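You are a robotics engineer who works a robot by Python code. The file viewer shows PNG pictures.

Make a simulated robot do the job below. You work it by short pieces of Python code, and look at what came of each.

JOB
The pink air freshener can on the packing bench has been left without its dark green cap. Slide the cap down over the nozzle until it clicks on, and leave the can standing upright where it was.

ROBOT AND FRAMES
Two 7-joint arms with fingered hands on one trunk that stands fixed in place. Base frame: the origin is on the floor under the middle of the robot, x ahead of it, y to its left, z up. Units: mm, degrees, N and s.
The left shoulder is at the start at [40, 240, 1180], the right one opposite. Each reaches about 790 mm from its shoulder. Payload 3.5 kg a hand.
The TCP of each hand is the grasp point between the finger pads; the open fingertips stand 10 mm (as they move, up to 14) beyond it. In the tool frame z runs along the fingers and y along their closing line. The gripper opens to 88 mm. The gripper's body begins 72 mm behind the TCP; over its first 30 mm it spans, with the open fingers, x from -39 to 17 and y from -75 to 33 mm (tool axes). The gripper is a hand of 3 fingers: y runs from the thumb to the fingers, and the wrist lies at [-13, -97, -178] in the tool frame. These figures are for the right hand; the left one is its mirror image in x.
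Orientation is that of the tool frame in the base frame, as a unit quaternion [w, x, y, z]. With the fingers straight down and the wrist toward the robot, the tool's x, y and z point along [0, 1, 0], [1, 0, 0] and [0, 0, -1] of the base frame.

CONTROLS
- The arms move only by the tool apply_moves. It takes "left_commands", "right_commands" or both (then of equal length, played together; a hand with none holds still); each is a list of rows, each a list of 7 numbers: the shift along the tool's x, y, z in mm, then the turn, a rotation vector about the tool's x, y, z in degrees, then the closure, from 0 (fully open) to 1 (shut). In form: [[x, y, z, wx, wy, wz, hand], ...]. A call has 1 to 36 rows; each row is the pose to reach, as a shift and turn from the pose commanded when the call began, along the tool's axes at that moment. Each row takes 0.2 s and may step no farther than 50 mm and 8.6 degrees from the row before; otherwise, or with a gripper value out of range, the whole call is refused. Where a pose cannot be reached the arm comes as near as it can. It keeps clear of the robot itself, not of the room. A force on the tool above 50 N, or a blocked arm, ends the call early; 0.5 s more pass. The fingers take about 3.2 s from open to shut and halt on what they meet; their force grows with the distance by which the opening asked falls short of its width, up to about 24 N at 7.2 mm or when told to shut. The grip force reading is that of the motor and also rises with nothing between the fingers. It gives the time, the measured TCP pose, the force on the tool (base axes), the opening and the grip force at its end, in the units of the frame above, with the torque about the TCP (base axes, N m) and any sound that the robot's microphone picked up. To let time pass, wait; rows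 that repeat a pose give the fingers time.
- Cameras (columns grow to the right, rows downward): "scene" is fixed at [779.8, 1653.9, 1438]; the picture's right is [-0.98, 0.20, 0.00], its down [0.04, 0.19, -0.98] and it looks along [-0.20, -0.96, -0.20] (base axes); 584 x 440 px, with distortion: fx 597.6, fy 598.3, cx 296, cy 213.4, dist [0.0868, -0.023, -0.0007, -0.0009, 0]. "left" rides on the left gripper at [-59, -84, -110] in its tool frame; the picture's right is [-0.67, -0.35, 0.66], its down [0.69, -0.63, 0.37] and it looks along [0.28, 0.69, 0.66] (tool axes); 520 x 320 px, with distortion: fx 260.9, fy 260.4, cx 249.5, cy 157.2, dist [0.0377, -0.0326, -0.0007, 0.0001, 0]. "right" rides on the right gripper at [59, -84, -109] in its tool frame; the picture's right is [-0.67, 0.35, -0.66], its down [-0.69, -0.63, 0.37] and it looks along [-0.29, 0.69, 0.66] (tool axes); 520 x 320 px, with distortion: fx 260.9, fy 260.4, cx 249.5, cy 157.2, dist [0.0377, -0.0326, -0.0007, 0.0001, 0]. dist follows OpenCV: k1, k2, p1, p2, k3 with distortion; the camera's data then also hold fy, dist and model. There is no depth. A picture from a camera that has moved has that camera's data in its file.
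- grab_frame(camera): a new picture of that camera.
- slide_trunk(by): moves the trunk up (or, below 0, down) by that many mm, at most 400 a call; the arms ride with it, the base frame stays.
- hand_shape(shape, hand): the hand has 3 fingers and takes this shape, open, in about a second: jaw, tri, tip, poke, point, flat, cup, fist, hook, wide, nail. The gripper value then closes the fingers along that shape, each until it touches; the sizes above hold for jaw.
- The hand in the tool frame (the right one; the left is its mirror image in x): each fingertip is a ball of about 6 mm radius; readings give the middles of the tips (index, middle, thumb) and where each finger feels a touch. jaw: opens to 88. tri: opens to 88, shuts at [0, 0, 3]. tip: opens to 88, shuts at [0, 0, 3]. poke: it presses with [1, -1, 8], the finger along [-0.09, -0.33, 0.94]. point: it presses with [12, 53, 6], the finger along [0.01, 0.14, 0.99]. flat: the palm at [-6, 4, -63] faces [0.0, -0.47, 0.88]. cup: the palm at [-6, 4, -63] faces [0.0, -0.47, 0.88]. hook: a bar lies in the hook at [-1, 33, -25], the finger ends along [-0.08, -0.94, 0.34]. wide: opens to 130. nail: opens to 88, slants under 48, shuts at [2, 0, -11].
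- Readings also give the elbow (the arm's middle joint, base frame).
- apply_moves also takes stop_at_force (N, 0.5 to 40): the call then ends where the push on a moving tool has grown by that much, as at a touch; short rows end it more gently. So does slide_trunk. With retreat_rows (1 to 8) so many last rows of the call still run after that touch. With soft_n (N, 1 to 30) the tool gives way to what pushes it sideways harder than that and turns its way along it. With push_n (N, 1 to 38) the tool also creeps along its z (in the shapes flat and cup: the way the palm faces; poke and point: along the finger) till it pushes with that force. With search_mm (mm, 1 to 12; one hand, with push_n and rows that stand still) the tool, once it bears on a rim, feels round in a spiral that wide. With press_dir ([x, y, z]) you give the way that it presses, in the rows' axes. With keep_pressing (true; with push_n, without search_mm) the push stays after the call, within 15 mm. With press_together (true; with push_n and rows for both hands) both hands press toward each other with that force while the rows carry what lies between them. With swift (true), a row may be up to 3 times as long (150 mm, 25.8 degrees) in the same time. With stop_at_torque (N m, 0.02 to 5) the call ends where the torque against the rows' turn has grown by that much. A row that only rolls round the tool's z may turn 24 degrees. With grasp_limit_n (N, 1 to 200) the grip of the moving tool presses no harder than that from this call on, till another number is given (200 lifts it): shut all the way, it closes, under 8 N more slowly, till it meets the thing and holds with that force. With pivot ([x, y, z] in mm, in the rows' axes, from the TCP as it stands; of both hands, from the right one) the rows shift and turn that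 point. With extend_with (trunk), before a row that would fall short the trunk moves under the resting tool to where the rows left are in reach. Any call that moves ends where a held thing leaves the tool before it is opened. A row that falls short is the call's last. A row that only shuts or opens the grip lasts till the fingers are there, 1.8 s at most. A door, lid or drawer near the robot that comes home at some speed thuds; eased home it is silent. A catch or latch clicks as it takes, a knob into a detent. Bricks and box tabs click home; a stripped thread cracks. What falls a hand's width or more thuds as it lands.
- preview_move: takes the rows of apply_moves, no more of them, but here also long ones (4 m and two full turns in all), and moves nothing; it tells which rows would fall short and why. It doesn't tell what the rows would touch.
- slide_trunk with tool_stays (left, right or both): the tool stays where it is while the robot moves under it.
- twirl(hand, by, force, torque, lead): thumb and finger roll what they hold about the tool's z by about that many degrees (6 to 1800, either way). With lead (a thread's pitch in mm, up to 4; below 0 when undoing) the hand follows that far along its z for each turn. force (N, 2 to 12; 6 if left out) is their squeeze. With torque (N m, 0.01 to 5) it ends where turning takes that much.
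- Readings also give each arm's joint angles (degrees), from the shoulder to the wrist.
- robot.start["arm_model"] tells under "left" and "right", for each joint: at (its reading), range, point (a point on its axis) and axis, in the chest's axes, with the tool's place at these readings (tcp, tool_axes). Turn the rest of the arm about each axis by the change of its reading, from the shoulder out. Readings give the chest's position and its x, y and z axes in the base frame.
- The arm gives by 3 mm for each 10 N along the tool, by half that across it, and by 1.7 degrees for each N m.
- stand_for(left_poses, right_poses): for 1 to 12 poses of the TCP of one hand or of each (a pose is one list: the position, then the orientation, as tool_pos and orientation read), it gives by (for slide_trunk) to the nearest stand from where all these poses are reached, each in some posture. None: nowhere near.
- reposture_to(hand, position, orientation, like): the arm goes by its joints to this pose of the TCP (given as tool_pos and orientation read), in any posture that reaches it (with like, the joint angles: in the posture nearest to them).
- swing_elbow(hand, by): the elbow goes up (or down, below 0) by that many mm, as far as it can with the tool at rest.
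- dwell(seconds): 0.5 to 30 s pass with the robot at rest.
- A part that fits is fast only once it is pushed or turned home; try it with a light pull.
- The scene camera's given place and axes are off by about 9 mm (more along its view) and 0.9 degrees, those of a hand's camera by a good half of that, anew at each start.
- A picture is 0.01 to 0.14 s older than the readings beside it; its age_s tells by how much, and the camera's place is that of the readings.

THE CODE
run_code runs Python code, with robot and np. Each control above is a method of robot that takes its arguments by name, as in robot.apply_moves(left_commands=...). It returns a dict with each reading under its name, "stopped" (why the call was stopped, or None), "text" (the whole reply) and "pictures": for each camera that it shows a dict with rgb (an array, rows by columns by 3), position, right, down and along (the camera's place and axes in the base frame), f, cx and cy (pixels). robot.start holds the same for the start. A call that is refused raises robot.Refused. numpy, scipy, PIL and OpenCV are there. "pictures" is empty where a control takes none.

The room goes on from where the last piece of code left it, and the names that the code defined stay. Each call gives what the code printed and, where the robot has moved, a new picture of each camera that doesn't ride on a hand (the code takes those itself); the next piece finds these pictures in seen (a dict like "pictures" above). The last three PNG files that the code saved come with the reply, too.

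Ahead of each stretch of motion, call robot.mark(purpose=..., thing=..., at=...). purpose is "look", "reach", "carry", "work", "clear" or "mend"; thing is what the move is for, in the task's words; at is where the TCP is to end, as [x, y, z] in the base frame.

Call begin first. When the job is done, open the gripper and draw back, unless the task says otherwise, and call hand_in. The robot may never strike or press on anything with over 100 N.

Request:
begin()

```text
The code runs in /workdir/runs/start0.
t: 0.0
left_tool_pos: [324.5, 399.3, 1296.6]
left_orientation: [-0.001, 0.707, 0.708, 0.0]
left_contact_force: [-0.2, 0.4, 0.2]
left_wrist_torque: [-0.05, 0.01, 0.02]
left_gripper_width: 87.6
left_finger_force: 0.0
left_shape: jaw
left_fingertips: [[-5.0, 49.5, 2.3], [9.7, 50.5, 3.7], [-0.2, -49.8, 0.6]]
left_joint angles: [-1.6, 103.0, 61.8, 109.0, 150.4, -128.1, 76.5]
left_elbow: [61.5, 527.3, 1269.8]
right_tool_pos: [403.6, 39.0, 1273.3]
right_orientation: [0.0, 0.707, 0.708, 0.0]
right_contact_force: [0.0, 0.8, -0.7]
right_wrist_torque: [0.02, -0.02, 0.02]
right_gripper_width: 87.5
right_finger_force: 0.1
right_shape: jaw
right_fingertips: [[5.5, 49.5, 1.3], [-9.0, 49.3, 3.0], [0.7, -50.6, 1.0]]
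right_joint angles: [135.6, 41.1, -76.5, 98.1, -119.8, 111.7, -129.4]
right_elbow: [274.4, -262.0, 1418.3]
trunk travel left (down, up): [-259.0, 196.0]
chest position: [2.8, 2.9, 1182.1]
chest axes: [[0.9945, 0.0002, -0.1045], [-0.0004, 1.0, -0.0016], [0.1045, 0.0016, 0.9945]]
at 0 s; pictures: scene
```

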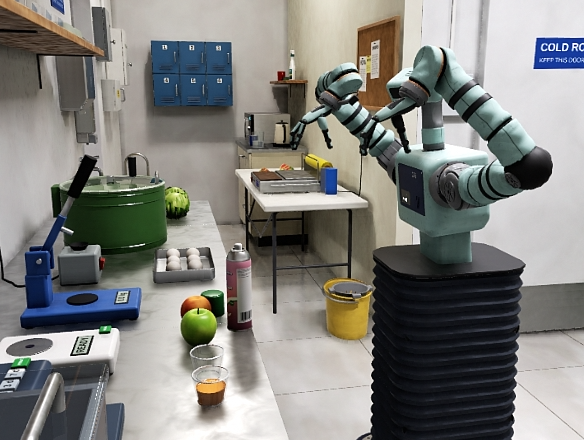

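```python
from PIL import Image
import cv2, json
print(robot.start.keys())
print(robot.start['arm_model'])
P={}
for c in ['scene','left','right']:
    r=robot.grab_frame(camera=c); p=r['pictures'][c]; P[c]=p
    print(c,{k:v for k,v in p.items() if k!='rgb'})
im=Image.fromarray(P['scene']['rgb']); im.crop((140,220,300,420)).resize((960,1200),Image.BICUBIC).save('s.png')
for c in ['left','right']:
    Image.fromarray(P[c]['rgb']).resize((1300,800),Image.BICUBIC).save(c+'.png')
print(r['text'])
```

```text
dict_keys(['stopped', 'text', 't', 'left_tool_pos', 'left_orientation', 'left_contact_force', 'left_wrist_torque', 'left_gripper_width', 'left_finger_force', 'left_shape', 'left_fingertips', 'left_joint angles', 'left_elbow', 'right_tool_pos', 'right_orientation', 'right_contact_force', 'right_wrist_torque', 'right_gripper_width', 'right_finger_force', 'right_shape', 'right_fingertips', 'right_joint angles', 'right_elbow', 'trunk travel left (down, up)', 'chest position', 'chest axes', 'pictures', 'arm_model'])
{'left': {'at': [-1.58, 102.97, 61.82, 108.95, 150.45, -128.1, 76.46], 'range': [[-66.0, 170.0], [-23.0, 147.0], [-147.0, 147.0], [2.0, 144.0], [-164.0, 164.0], [-164.0, 164.0], [-172.0, 172.0]], 'point': [[37.6, 171.1, 1.3], [37.0, 238.5, 1.4], [36.8, 326.5, 21.8], [50.5, 526.2, 93.9], [98.0, 505.2, 174.6], [189.1, 407.8, 316.0], [226.7, 407.9, 275.8]], 'axis': [[0.0007, -0.9549, -0.297], [0.9997, 0.0084, -0.0245], [0.0026, -0.9741, -0.2259], [0.8691, 0.114, -0.4814], [-0.4688, 0.5009, -0.7276], [-0.9566, -0.2018, -0.21], [-0.6828, -0.0019, 0.7306]], 'slides': [False, False, False, False, False, False, False], 'tcp': [304.2, 395.6, 149.4], 'tool_axes': [[0.0004, 1.0, 0.003], [0.9944, -0.0007, 0.1056], [0.1056, 0.0029, -0.9944]]}, 'right': {'at': [135.57, 41.1, -76.53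, 98.05, -119.78, 111.65, -129.37], 'range': [[-66.0, 170.0], [-23.0, 147.0], [-147.0, 147.0], [2.0, 144.0], [-164.0, 164.0], [-164.0, 164.0], [-172.0, 172.0]], 'point': [[37.7, -174.9, 0.7], [51.6, -232.3, 33.3], [109.2, -249.9, 100.5], [247.0, -262.8, 262.2], [267.4, -173.1, 289.4], [271.0, 20.9, 300.6], [308.5, 21.1, 260.4]], 'axis': [[-0.0004, -0.9558, 0.294], [0.7154, -0.2057, -0.6677], [0.6385, -0.1954, 0.7444], [-0.7618, -0.0233, 0.6474], [0.0186, 0.9982, 0.0578], [-0.1497, 0.5514, -0.8207], [0.6816, 0.0031, -0.7317]], 'slides': [False, False, False, False, False, False, False], 'tcp': [385.8, 34.3, 133.9], 'tool_axes': [[-0.0016, 1.0, 0.0028], [0.9946, 0.0012, 0.104], [0.104, 0.003, -0.9946]]}}
scene {'position': array([ 779.8, 1653.9, 1438. ]), 'right': array([-0.9793,  0.2023,  0.    ]), 'down': array([ 0.0401,  0.1943, -0.9801]), 'along': array([-0.1983, -0.9599, -0.1984]), 'f': 597.6, 'cx': 296.0, 'cy': 213.4, 'fy': 598.3, 'dist': array([ 0.0868, -0.023 , -0.0007, -0.0009,  0.    ]), 'model': 'radial', 'age_s': 0.045}
left {'position': array([ 241. ,  342.1, 1406.9]), 'right': array([-0.3499, -0.6695, -0.6553]), 'down': array([-0.6298,  0.6859, -0.3644]), 'along': array([ 0.6934,  0.2853, -0.6616]), 'f': 260.9, 'cx': 249.5, 'cy': 157.2, 'fy': 260.4, 'dist': array([ 0.0377, -0.0326, -0.0007,  0.0001,  0.    ]), 'model': 'radial', 'age_s': 0.037}
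right {'position': array([ 318.9,   96.3, 1384. ]), 'right': array([ 0.351 , -0.6677,  0.6564]), 'down': array([-0.6277, -0.6879, -0.3641]), 'along': array([ 0.6948, -0.2842, -0.6607]), 'f': 260.9, 'cx': 249.5, 'cy': 157.2, 'fy': 260.4, 'dist': array([ 0.0377, -0.0326, -0.0007,  0.0001,  0.    ]), 'model': 'radial', 'age_s': 0.034}
taken
at 0 s; pictures: s.png, left.png, right.png
```

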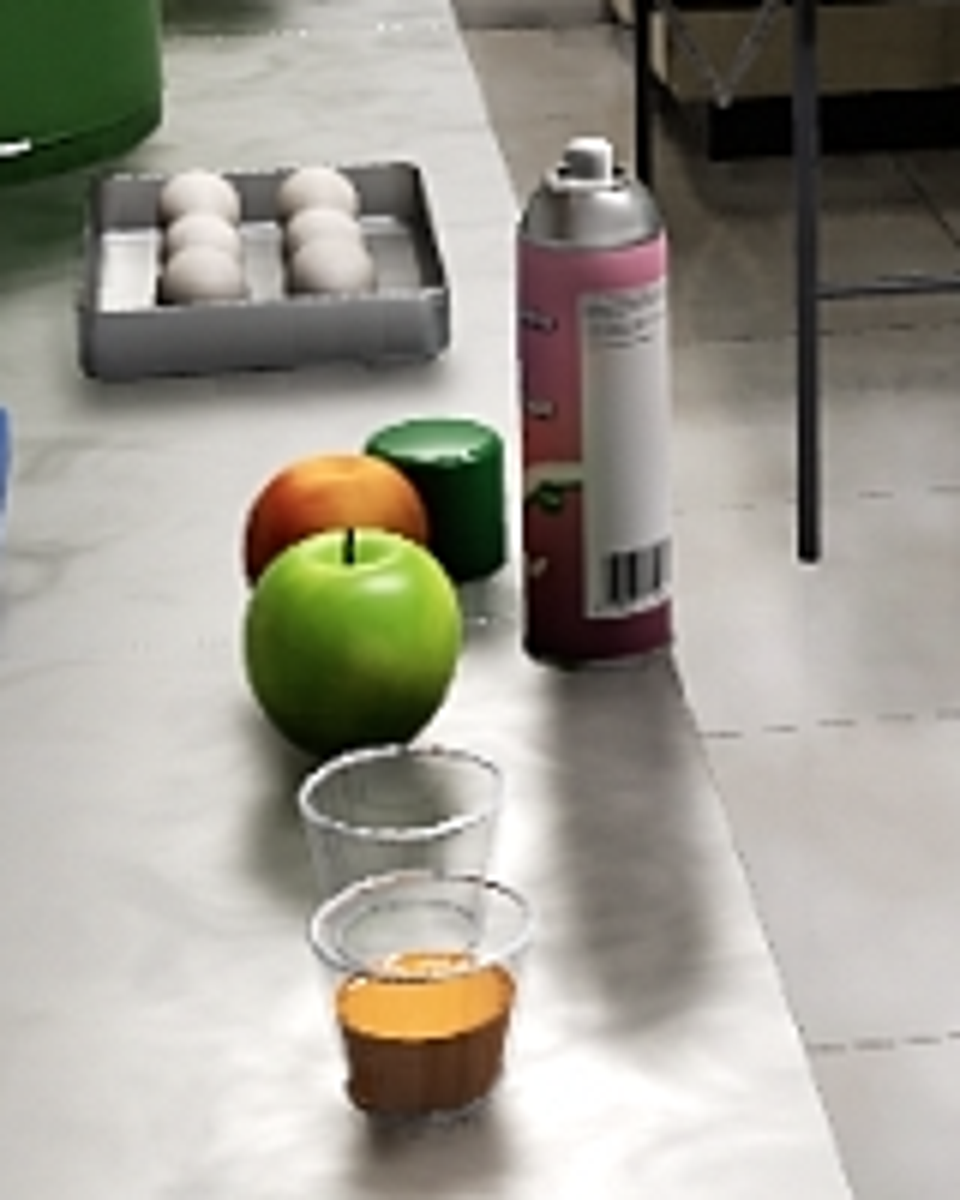

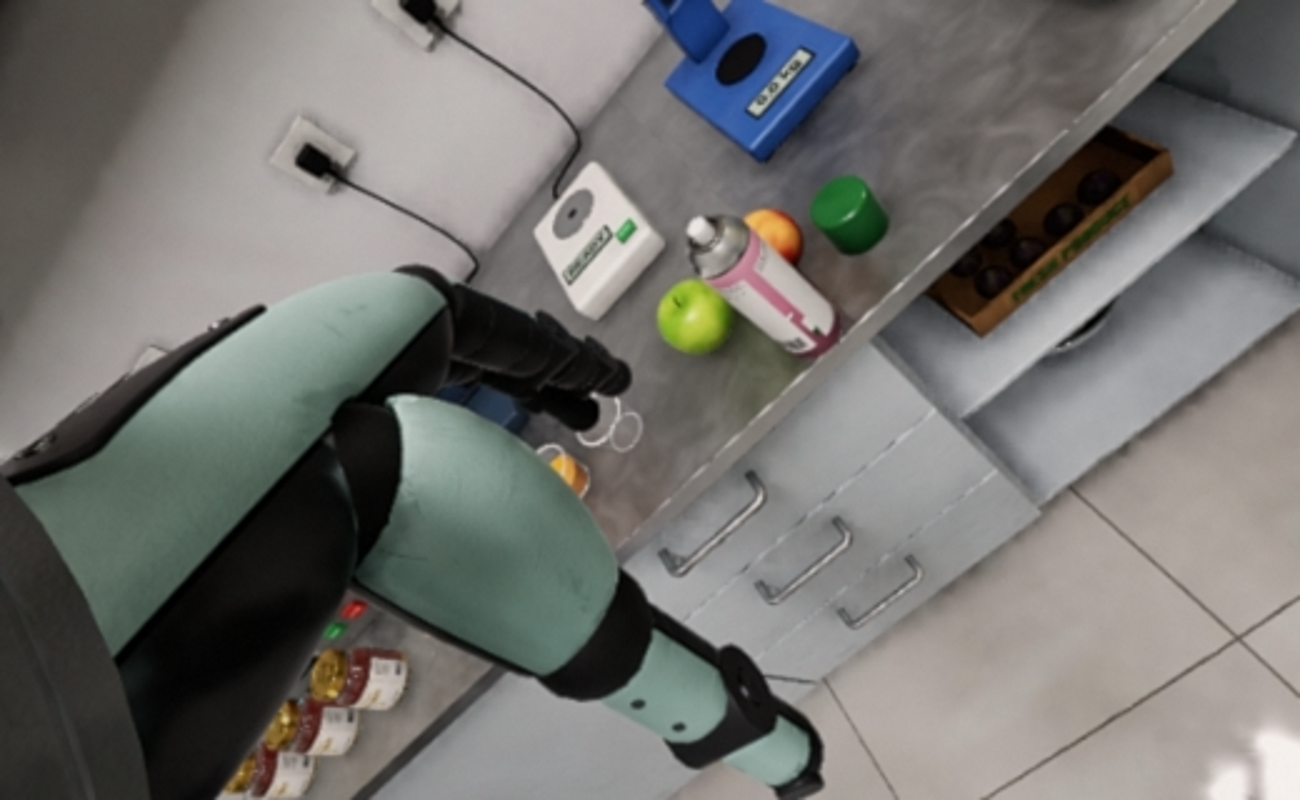

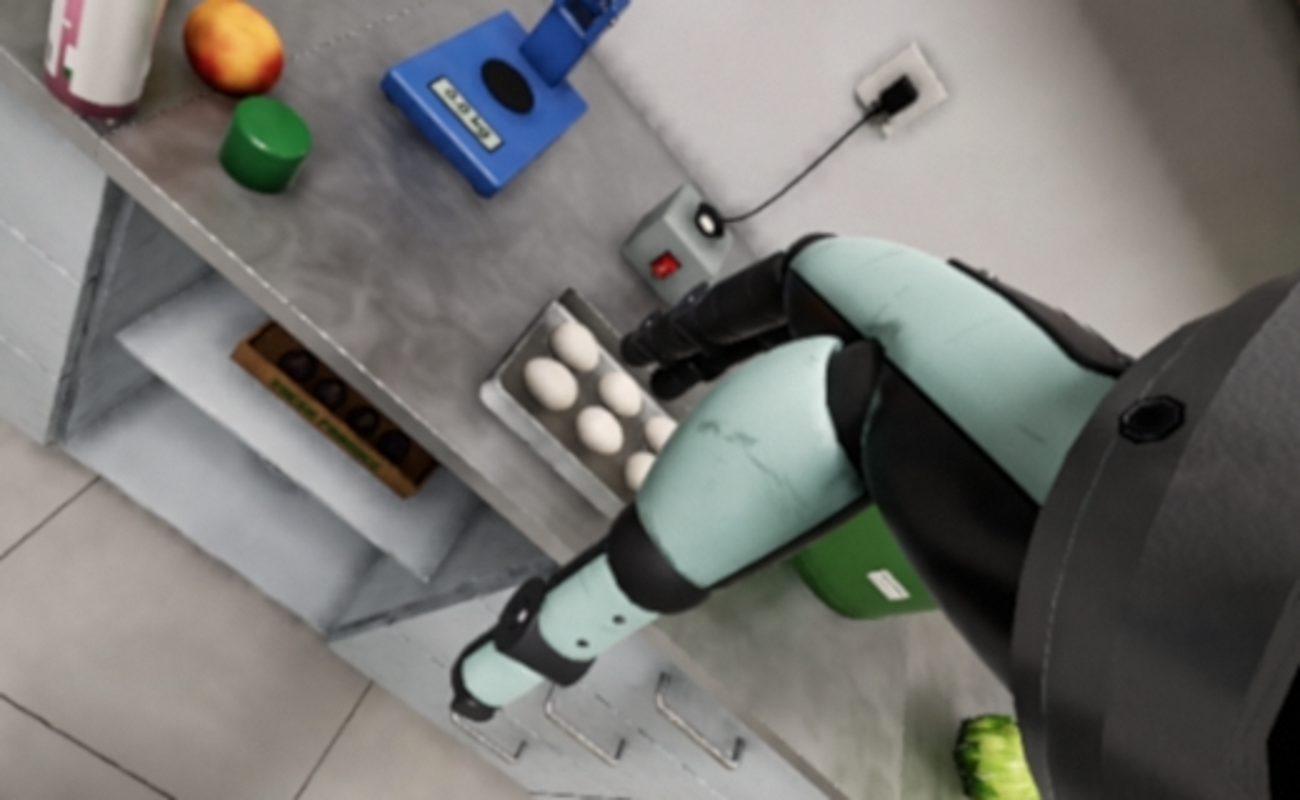

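```python
from PIL import ImageDraw
from scipy.spatial.transform import Rotation as Rot
from scipy.optimize import least_squares
def K(p): return np.array([[p['f'],0,p['cx']],[0,p['fy'],p['cy']],[0,0,1]])
def RC(p):
    M=np.array([p['right'],p['down'],p['along']]).T
    u,s,v=np.linalg.svd(M); return u@v
def ray(p,uv):
    x=cv2.undistortPoints(np.array([[uv]],float),K(p),np.array(p['dist']))[0,0]
    d=RC(p)@np.array([x[0],x[1],1]); return np.array(p['position'],float),d/np.linalg.norm(d)
def proj(p,X):
    X=np.atleast_2d(np.array(X,float)); Y=(X-p['position'])@RC(p)
    return cv2.projectPoints(Y,np.zeros(3),np.zeros(3),K(p),np.array(p['dist']))[0][:,0]
def tri(l):
    A=np.zeros((3,3));b=np.zeros(3)
    for p,uv in l:
        o,d=ray(p,uv);M=np.eye(3)-np.outer(d,d);A+=M;b+=M@o
    X=np.linalg.solve(A,b)
    return X,[np.round(proj(p,X)[0]-uv,1) for p,uv in l]
def atz(p,uv,z):
    o,d=ray(p,uv);return o+d*(z-o[2])/d[2]
def crop(p,box,s,name,pts=None,grid=10):
    im=Image.fromarray(p['rgb']).crop(box).resize(((box[2]-box[0])*s,(box[3]-box[1])*s),Image.BICUBIC)
    d=ImageDraw.Draw(im)
    if grid:
        for x in range(-(-box[0]//grid)*grid,box[2],grid):
            X=(x-box[0]+.5)*s; d.line([X,0,X,8],fill='yellow'); d.text((X+2,8),str(x),fill='yellow')
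            for y in range(-(-box[1]//grid)*grid,box[3],grid):
                Y=(y-box[1]+.5)*s; d.ellipse([X-1,Y-1,X+1,Y+1],fill='cyan')
        for y in range(-(-box[1]//grid)*grid,box[3],grid):
            Y=(y-box[1]+.5)*s; d.line([0,Y,8,Y],fill='yellow'); d.text((10,Y-4),str(y),fill='yellow')
    if pts is not None:
        for u,v in pts:
            X=(u-box[0]+.5)*s;Y=(v-box[1]+.5)*s; d.ellipse([X-1,Y-1,X+1,Y+1],fill='red')
    im.save(name)
crop(P['scene'],(185,235,265,340),11,'s.png')
crop(P['left'],(260,60,370,150),11,'left.png')
crop(P['right'],(5,0,135,85),10,'right.png')
```

```text
at 0 s; pictures: s.png, left.png, right.png
```

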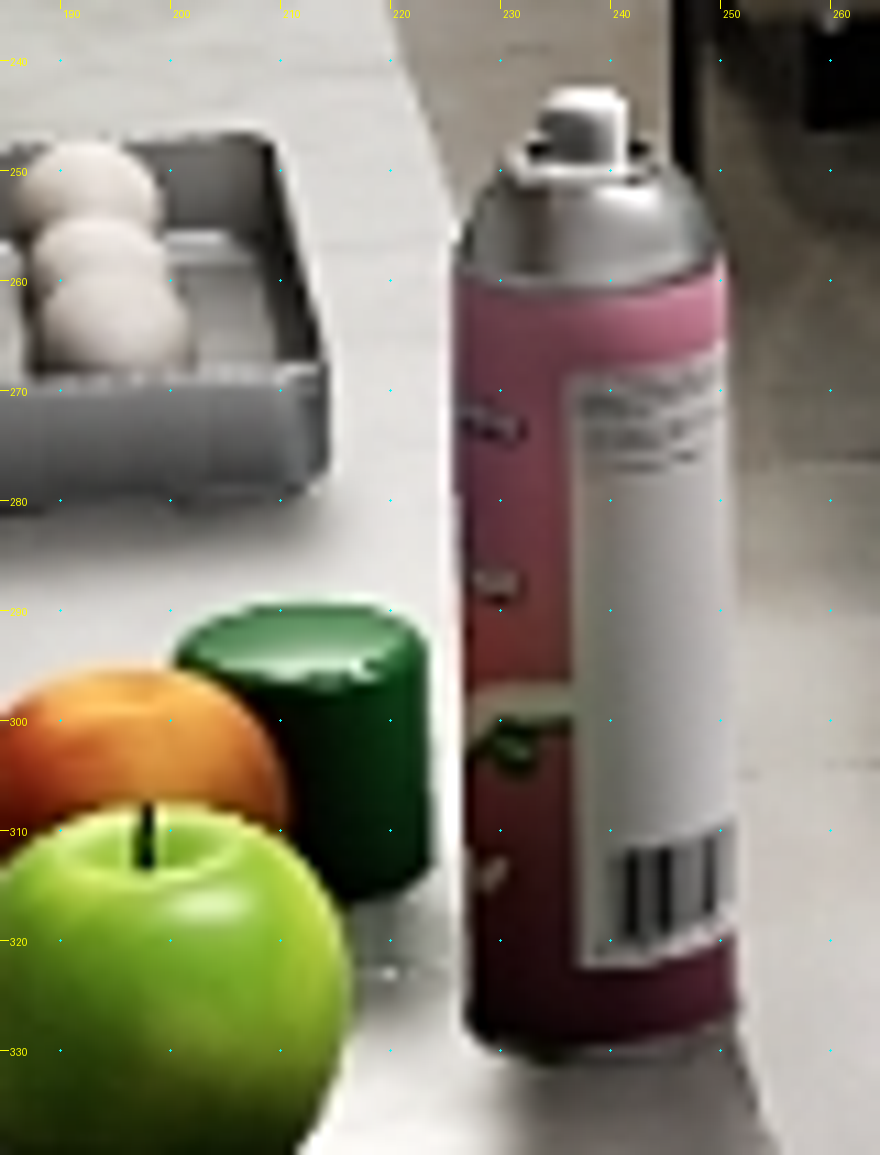

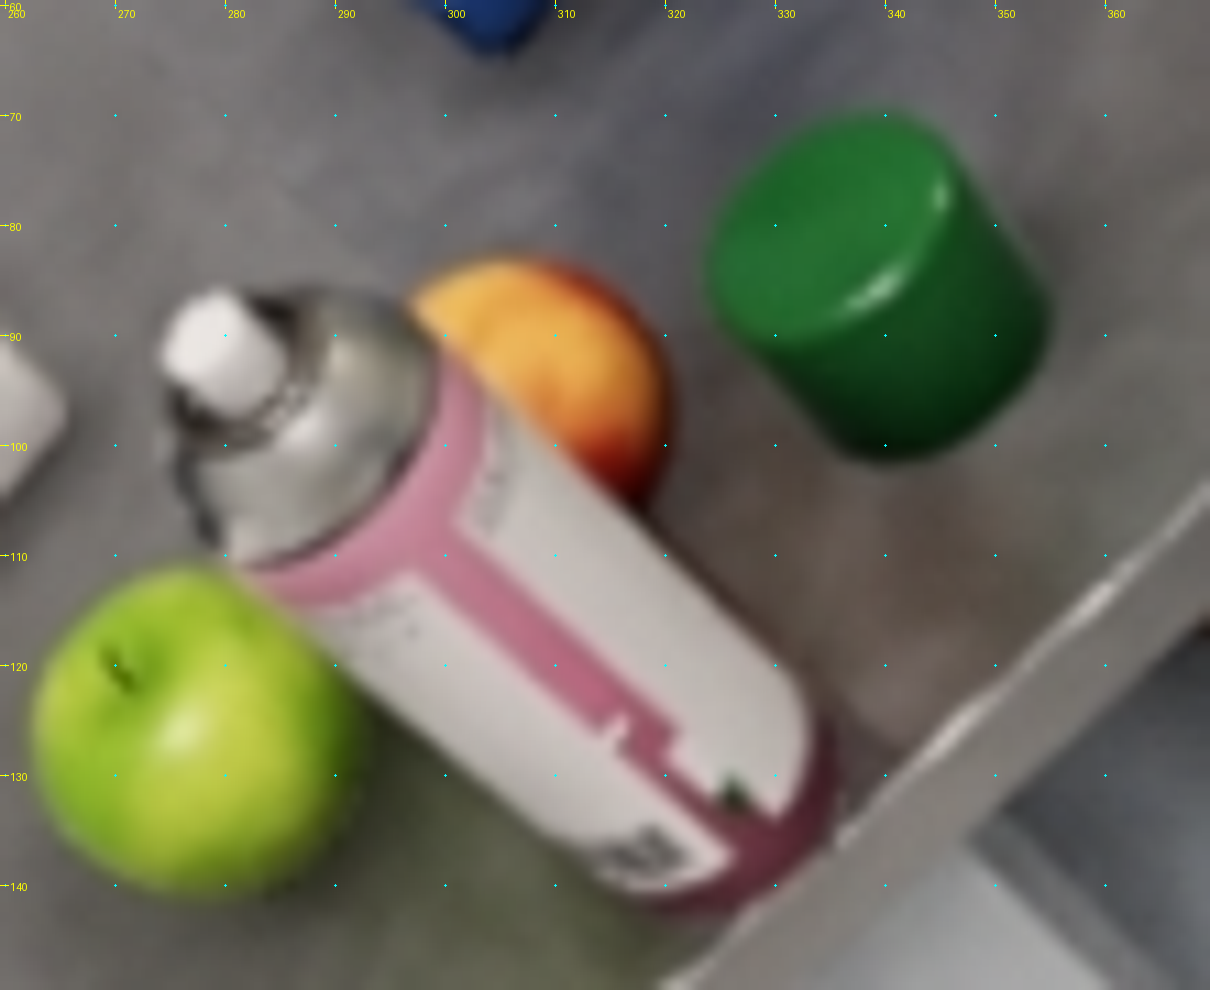

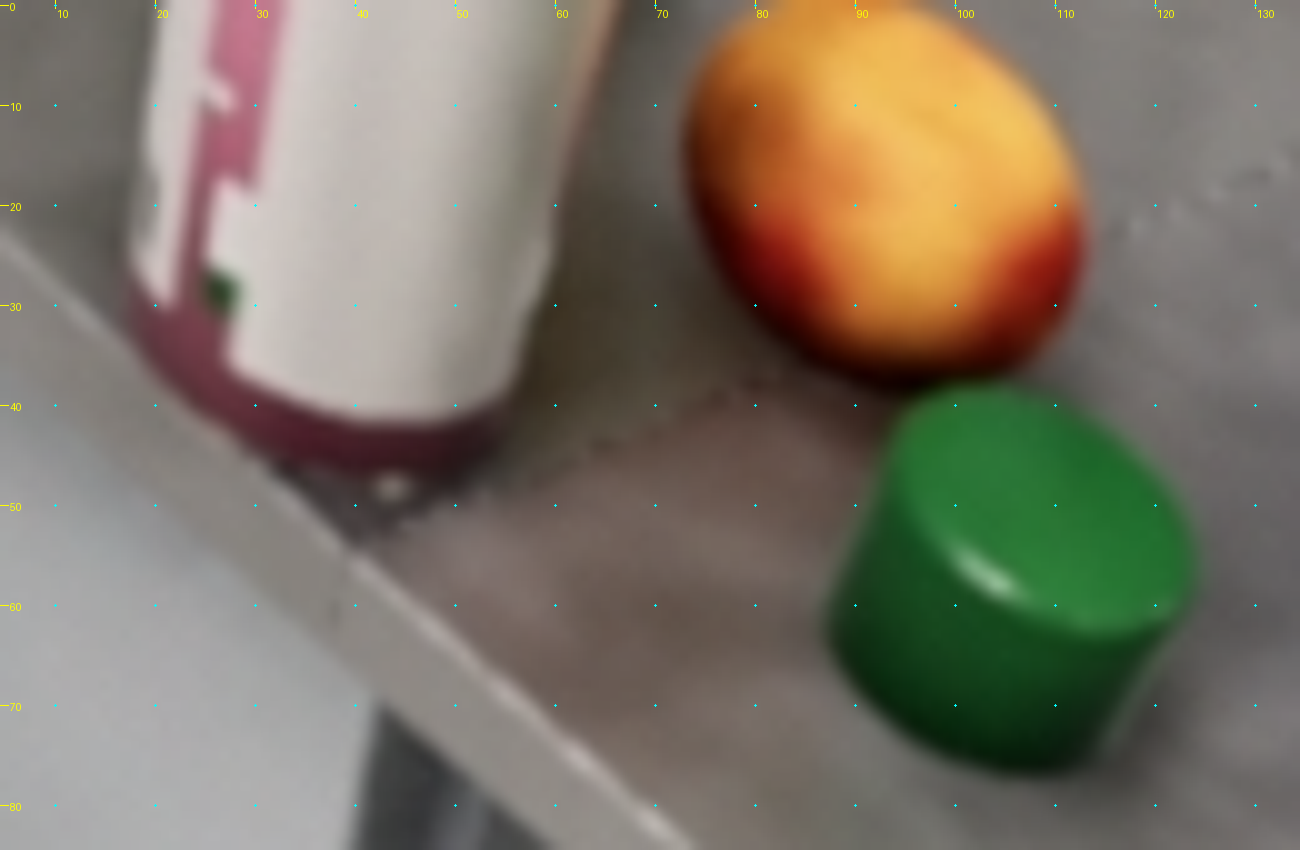

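```python
S,L,R=P['scene'],P['left'],P['right']
print('cap top',tri([(S,(212,293)),(L,(334.6,80.2)),(R,(108.4,50))]))
print('cap top LR',tri([(L,(334.6,80.2)),(R,(108.4,50))]))
print('cap top SL',tri([(S,(212,293)),(L,(334.6,80.2))]))
print('nozzle top',tri([(S,(237.5,243.6)),(L,(278,89.7))]))
print('can shoulder',tri([(S,(238,257.5)),(L,(288.2,99.7))]))
print('apple stem',tri([(S,(198,308)),(L,(269.3,119))]))
print('peach',tri([(S,(196,309)),(L,(306.5,97)),(R,(93,18))]))
print('green mark',tri([(L,(326,132)),(R,(26.5,29))]))
print('mark2',tri([(L,(315.5,125.7)),(R,(26.3,9))]))
```

```text
cap top (array([693.92433872, 265.9222929 , 960.45432893]), [array([2.3, 1.4]), array([-2.4, -1. ]), array([2. , 1.3])])
cap top LR (array([683.79039841, 265.76172264, 966.67540079]), [array([-1. , -0.7]), array([-0.9,  1.1])])
cap top SL (array([695.44182   , 262.14035807, 958.73881441]), [array([1.6, 1.6]), array([-1.2, -2.2])])
nozzle top (array([ 641.56058126,  357.57681687, 1101.67192489]), [array([1.8, 2.1]), array([-1.7, -2.9])])
can shoulder (array([ 640.18485619,  358.00106906, 1069.03246806]), [array([2.2, 2.3]), array([-1.8, -3.2])])
apple stem (array([735.57802871, 427.47894306, 984.52661966]), [array([1.6, 1.7]), array([-1. , -1.7])])
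peach (array([734.88529926, 333.07076161, 948.18349705]), [array([2.4, 1.3]), array([-2.5, -0.8]), array([2.1, 2. ])])
green mark (array([612.34692094, 355.8831517 , 945.21385697]), [array([-1. , -0.7]), array([-1.1,  1.3])])
mark2 (array([612.18700551, 360.77238003, 983.95643047]), [array([-1. , -0.7]), array([-1. ,  1.3])])
at 0 s; pictures: none, as the robot has not moved
```

```python
def q2R(q): return Rot.from_quat([q[1],q[2],q[3],q[0]]).as_matrix()
def R2q(M):
    q=Rot.from_matrix(M).as_quat(); return [q[3],q[0],q[1],q[2]]
R0=np.array([[0,1,0],[1,0,0],[0,0,-1.]]).T
def yawR(a): return Rot.from_euler('z',a,degrees=True).as_matrix()@R0
st=robot.start
def pose(s=None):
    s=s or st
    return np.array(s['left_tool_pos'],float),q2R(s['left_orientation'])
def row(p,Rm,g,base=None):
    p0,Rm0=base or pose()
    return [float(v) for v in list(Rm0.T@(np.array(p)-p0))+list(Rot.from_matrix(Rm0.T@Rm).as_rotvec(degrees=True))+[g]]
for yaw in (0,10,20):
    rows=[row(p,yawR(yaw),0) for p in [(560,300,1200),(690,265,1040),(690,265,940),(690,265,1160),(640,358,1160),(640,358,1090)]]
    print(yaw,robot.preview_move(left_commands=rows)['text'])
    print(robot.stand_for(left_poses=[[690,265,940]+R2q(yawR(yaw)),[640,358,1160]+R2q(yawR(yaw))])['text'])
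crop(S,(280,30,560,230),5,'s.png',grid=20,pts=proj(S,[pose()[0]+pose()[1]@np.array(t) for t in st['left_fingertips']+[[13,-97,-178]]]+[np.array(st['right_tool_pos'])+q2R(st['right_orientation'])@np.array(t) for t in st['right_fingertips']]))
crop(L,(180,110,350,320),5,'left.png',grid=10,pts=proj(L,[pose()[0]+pose()[1]@np.array(t) for t in st['left_fingertips']]))
```

```text
0 every row is in reach
left fingertips at the last pose, as now bent (base frame): [[687.0, 351.0, 1090.0], [688.0, 365.0, 1089.0], [588.0, 356.0, 1091.0]]
by: -100.0
10 every row is in reach
left fingertips at the last pose, as now bent (base frame): [[687.0, 360.0, 1090.0], [686.0, 374.0, 1089.0], [589.0, 348.0, 1091.0]]
by: -100.0
20 every row is in reach
left fingertips at the last pose, as now bent (base frame): [[686.0, 368.0, 1090.0], [682.0, 382.0, 1089.0], [591.0, 339.0, 1091.0]]
by: -100.0
at 0 s; pictures: scene, s.png, left.png
```

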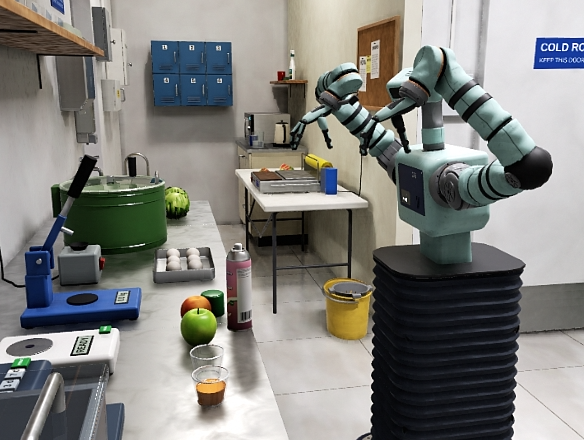

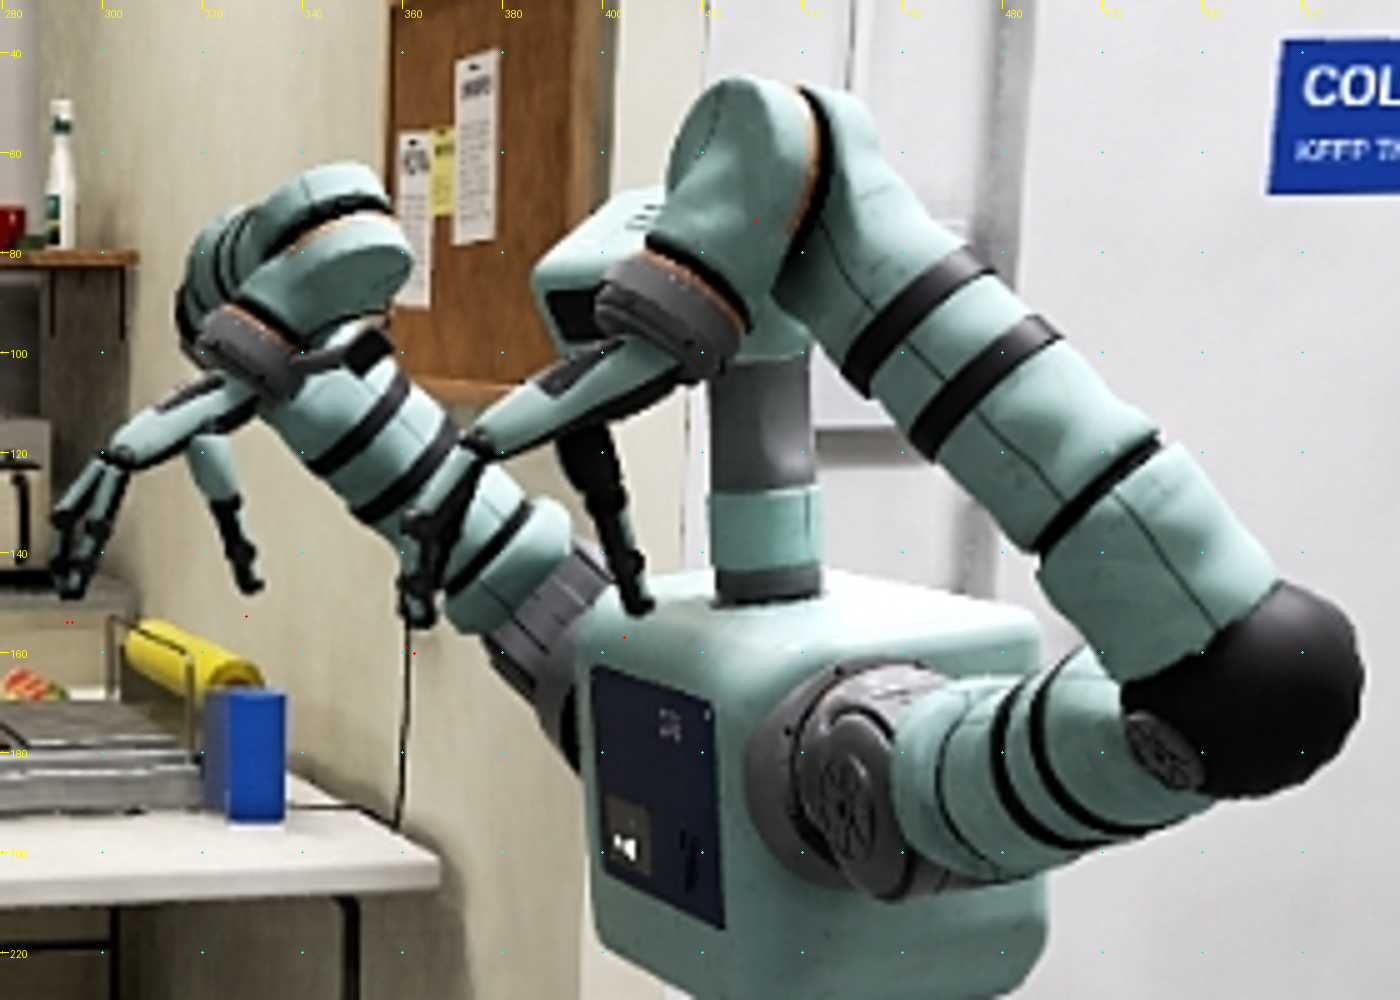

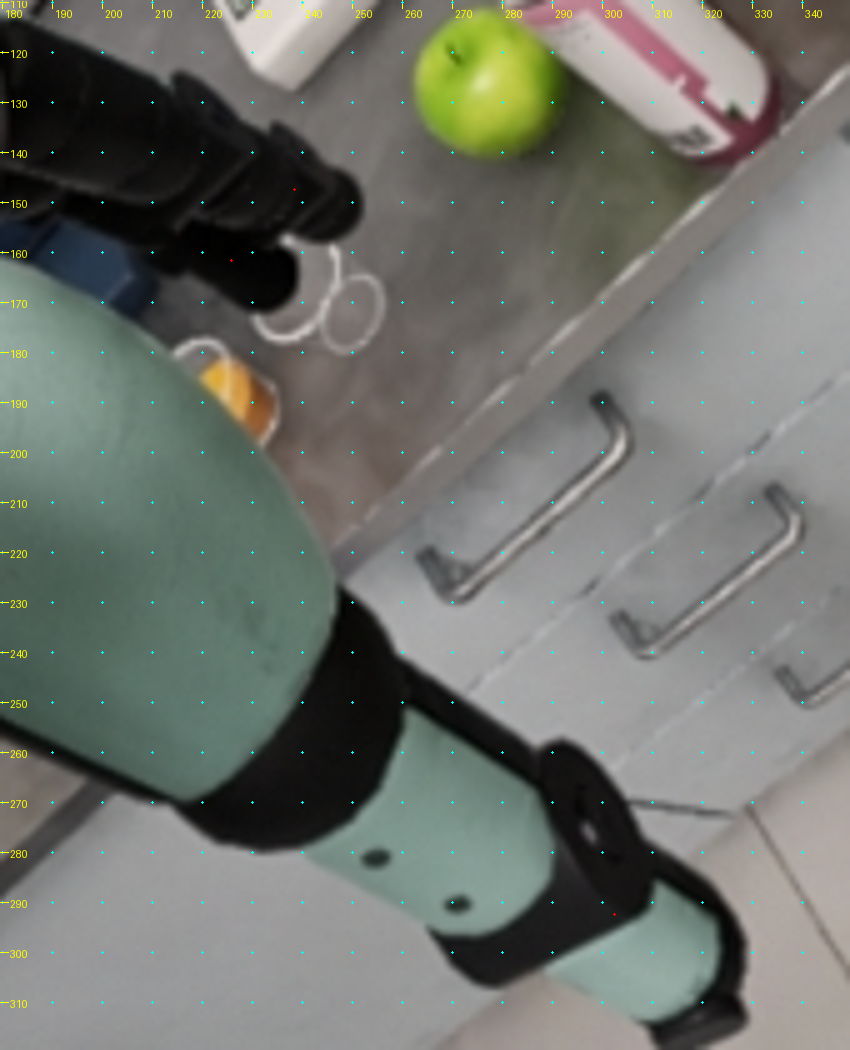

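```python
from scipy.spatial.transform import Slerp
from scipy.interpolate import CubicSpline
LOG=[dict(st=st,L=L,S=S,R=R)]
def show(r):
    for k in ['t','stopped','left_tool_pos','left_orientation','left_contact_force','left_wrist_torque','left_gripper_width','left_finger_force','left_fingertips','left_elbow','left_joint angles']:
        print(k,r.get(k))
def mkrows(pts,Rt,g0,g1,step=35,n=None):
    p0,Rm0=pose()
    W=np.array([p0]+[np.array(p,float) for p in pts])
    for _ in range(3):
        if len(W)>2:
            Q=[W[0]]
            for i in range(len(W)-1):
                if i>0: Q.append(.75*W[i]+.25*W[i+1])
                if i<len(W)-2: Q.append(.25*W[i]+.75*W[i+1])
            W=np.array(Q+[W[-1]])
    s=np.r_[0,np.cumsum(np.linalg.norm(np.diff(W,axis=0),axis=1))]
    ang=np.degrees(Rot.from_matrix(Rm0.T@Rt).magnitude())
    n=n or int(max(2,np.ceil(1.5*s[-1]/step),np.ceil(1.5*ang/7)))
    sl=Slerp([0,1],Rot.from_matrix([Rm0,Rt]))
    rows=[]
    for i in range(1,n+1):
        u=i/n;u=3*u*u-2*u**3
        p=[np.interp(u*s[-1],s,W[:,k]) for k in range(3)]
        rows.append(row(p,sl(u).as_matrix(),g0+(g1-g0)*u))
    return rows
def do(rows,**kw):
    global st
    st=robot.apply_moves(left_commands=rows,**kw)
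    print('\n'.join(l for l in st['text'].split('\n') if not l.startswith('right_')))
    return st
def snap():
    d=dict(st=st,L=robot.grab_frame(camera='left')['pictures']['left'],S=robot.grab_frame(camera='scene')['pictures']['scene'],R=robot.grab_frame(camera='right')['pictures']['right'])
    LOG.append(d);print('log',len(LOG)-1);return d
robot.mark(purpose='reach',thing='dark green cap',at=[590,285,1170])
do(mkrows([(590,285,1170)],yawR(10),0,0,step=45))
d=snap()
crop(d['L'],(0,0,520,320),3,'left.png',grid=20)
```

```text
t: 4.0
left_tool_pos: [588.9, 285.1, 1172.4]
left_orientation: [-0.001, 0.644, 0.765, -0.002]
left_contact_force: [-0.2, 0.1, 0.6]
left_wrist_torque: [0.0, 0.0, 0.0]
left_gripper_width: 87.6
left_finger_force: 0.1
left_shape: jaw
left_fingertips: [[-5.0, 49.5, 2.3], [9.7, 50.5, 3.7], [-0.2, -49.8, 0.6]]
left_joint angles: [77.2, 59.9, -32.3, 89.7, 99.7, -120.7, 85.2]
left_elbow: [295.1, 429.3, 1201.0]
left joints allow a turn about the tool's z of: [100.0, -90.0]
trunk travel left (down, up): [-259.0, 196.0]
chest position: [4.1, 0.7, 1183.4]
chest axes: [[0.9945, -0.0001, -0.1045], [0.0, 1.0, -0.0011], [0.1045, 0.0011, 0.9945]]
log 1
at 4 s; pictures: scene, left.png
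```

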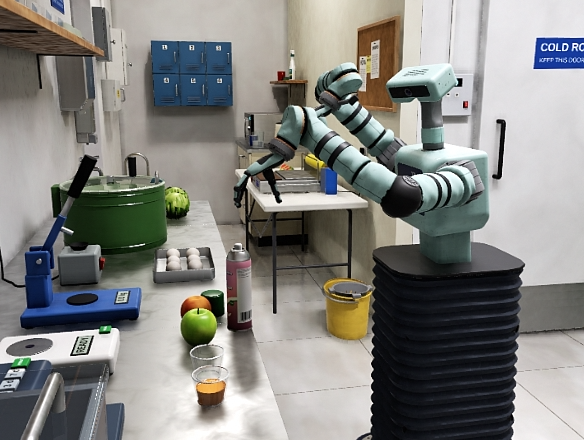

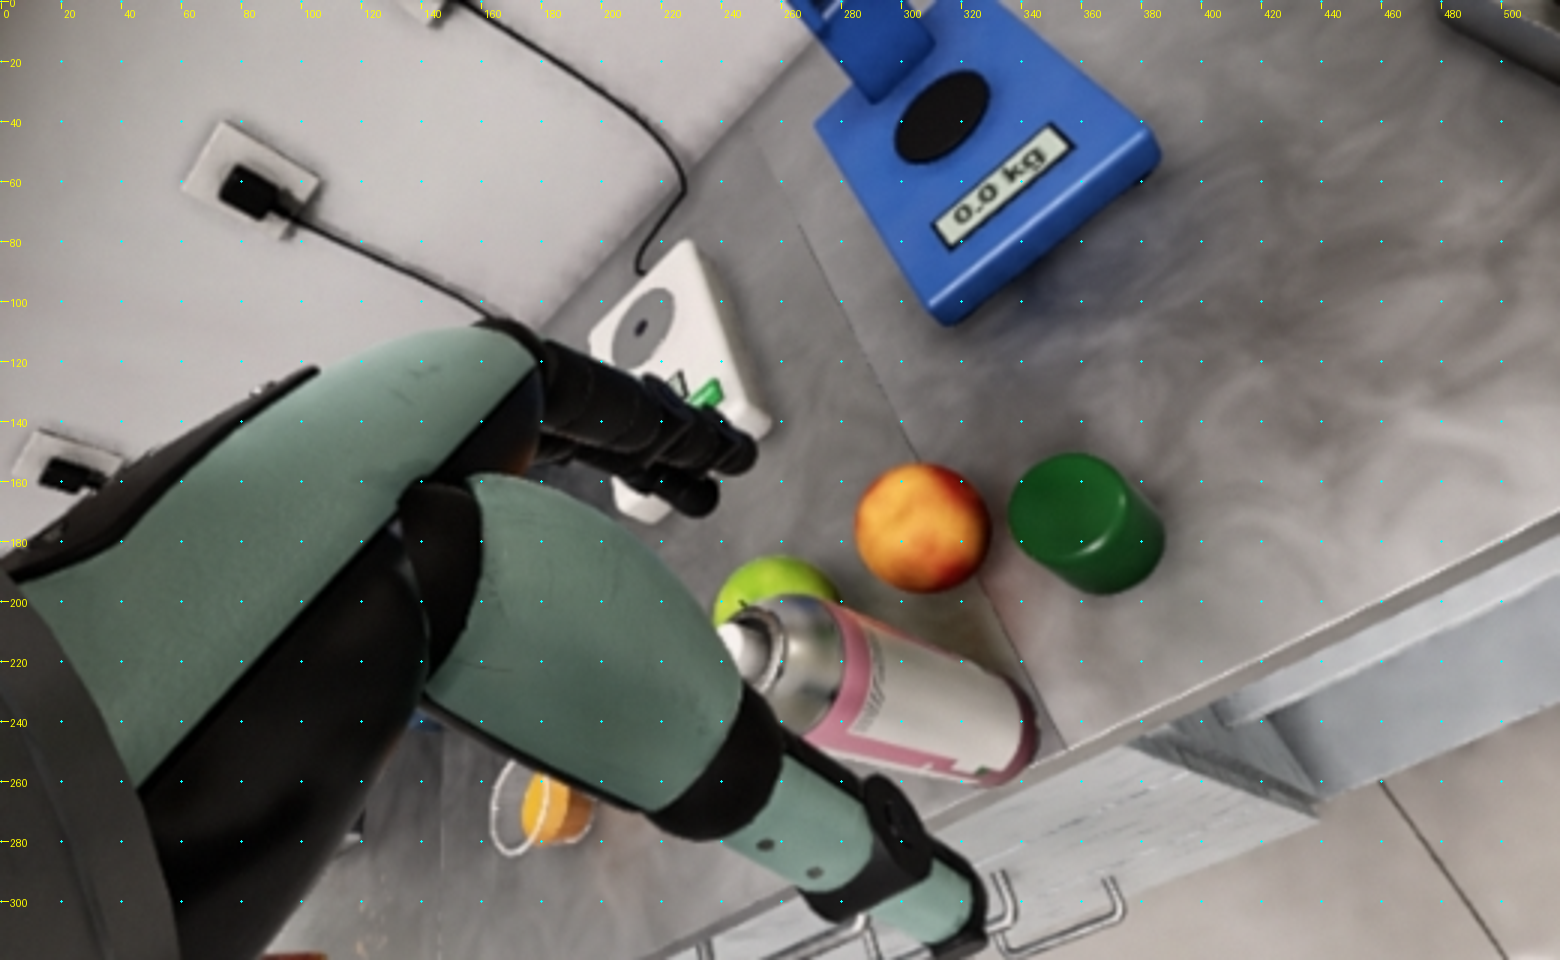

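```python
crop(LOG[1]['L'],(230,140,400,270),8,'a.png')
crop(LOG[1]['L'],(190,10,400,150),7,'b.png')
crop(LOG[0]['L'],(205,0,355,135),9,'c.png')
```

```text
at 4 s; pictures: a.png, b.png, c.png
```

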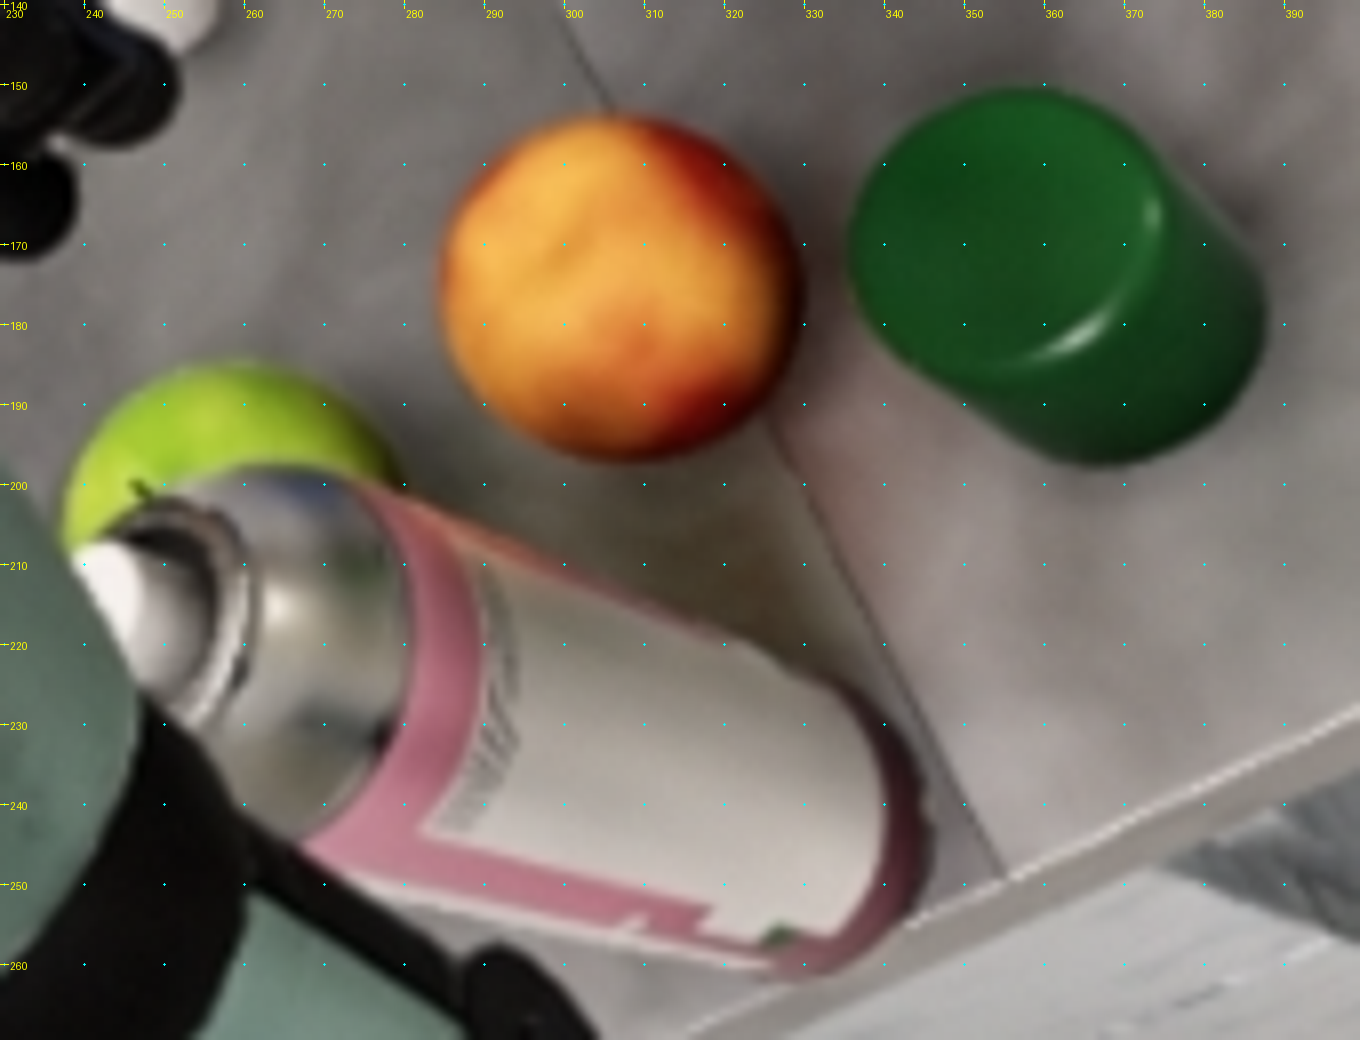

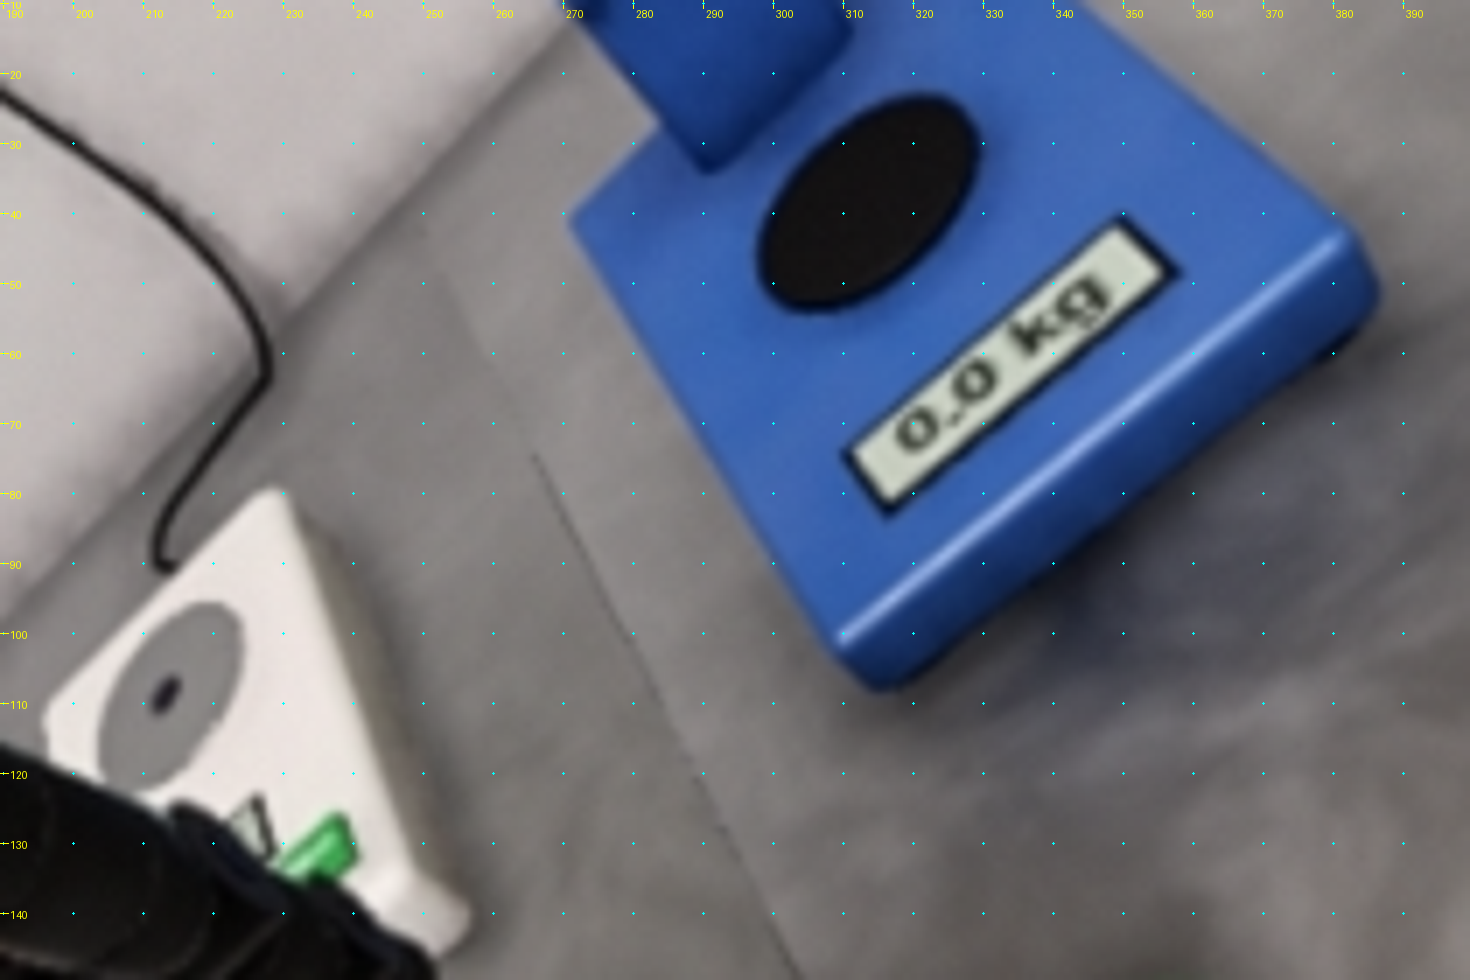

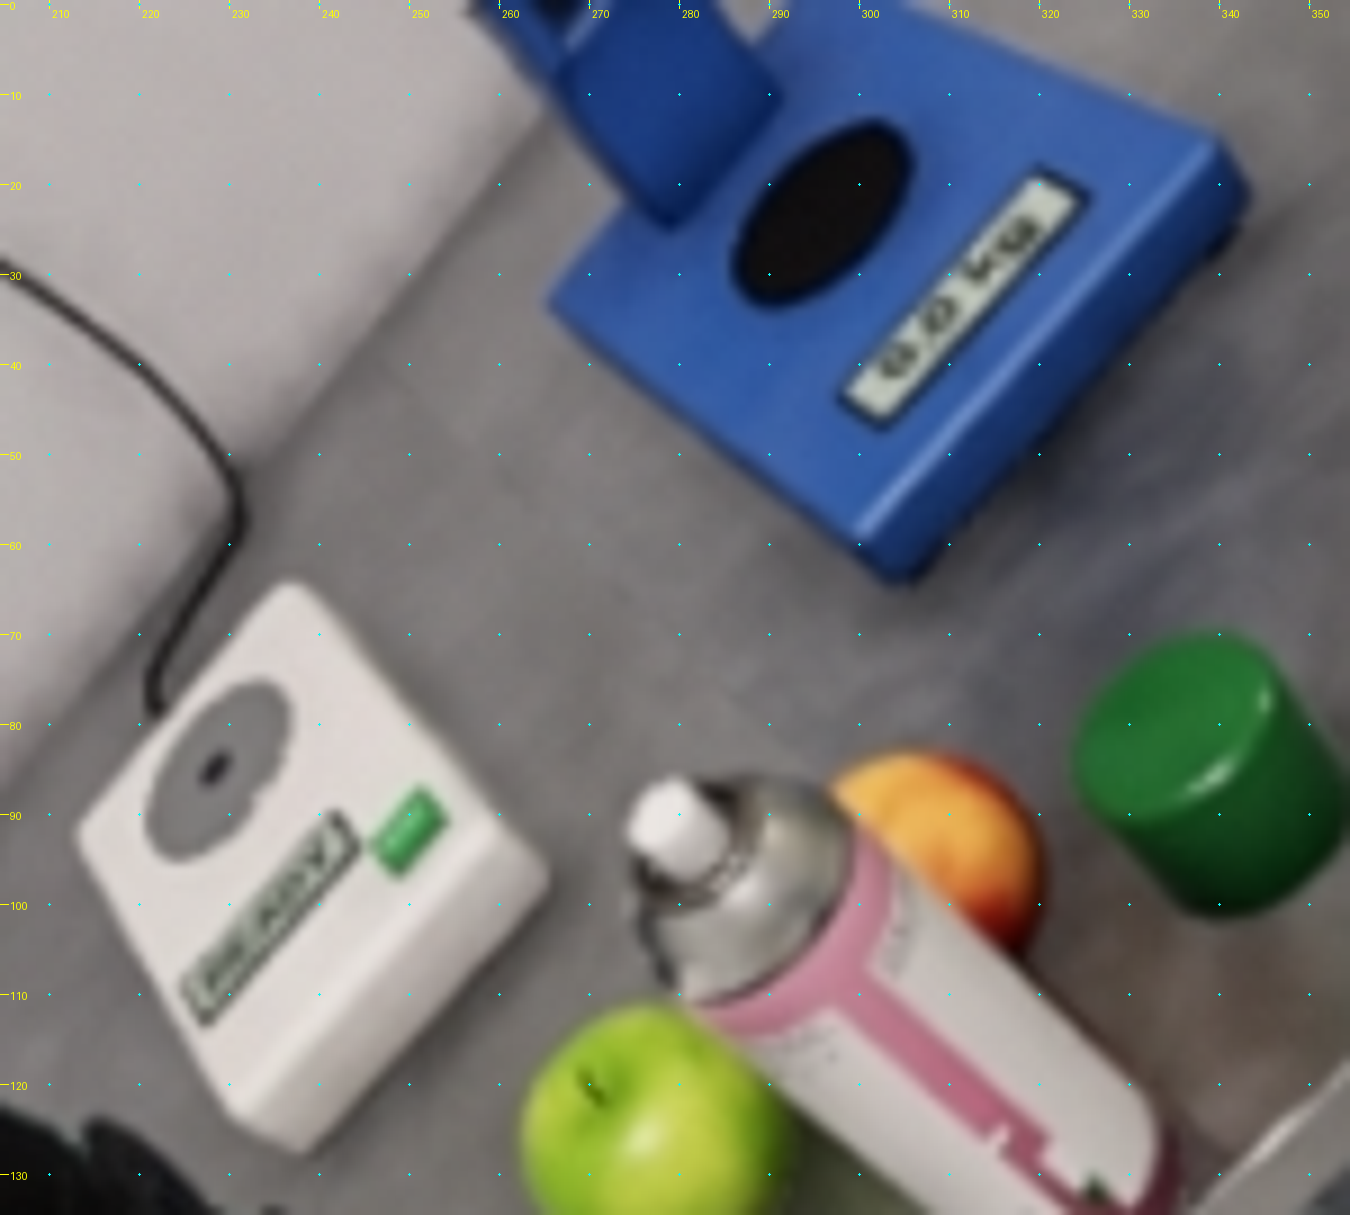

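```python
crop(LOG[1]['S'],(0,280,160,380),9,'a.png')
crop(LOG[0]['R'],(145,0,255,85),11,'b.png')
crop(LOG[1]['S'],(220,95,340,220),9,'c.png',pts=proj(S,[pose()[0]+pose()[1]@np.array(t) for t in st['left_fingertips']+[[13,-97,-178]]]))
```

```text
at 4 s; pictures: a.png, b.png, c.png
```

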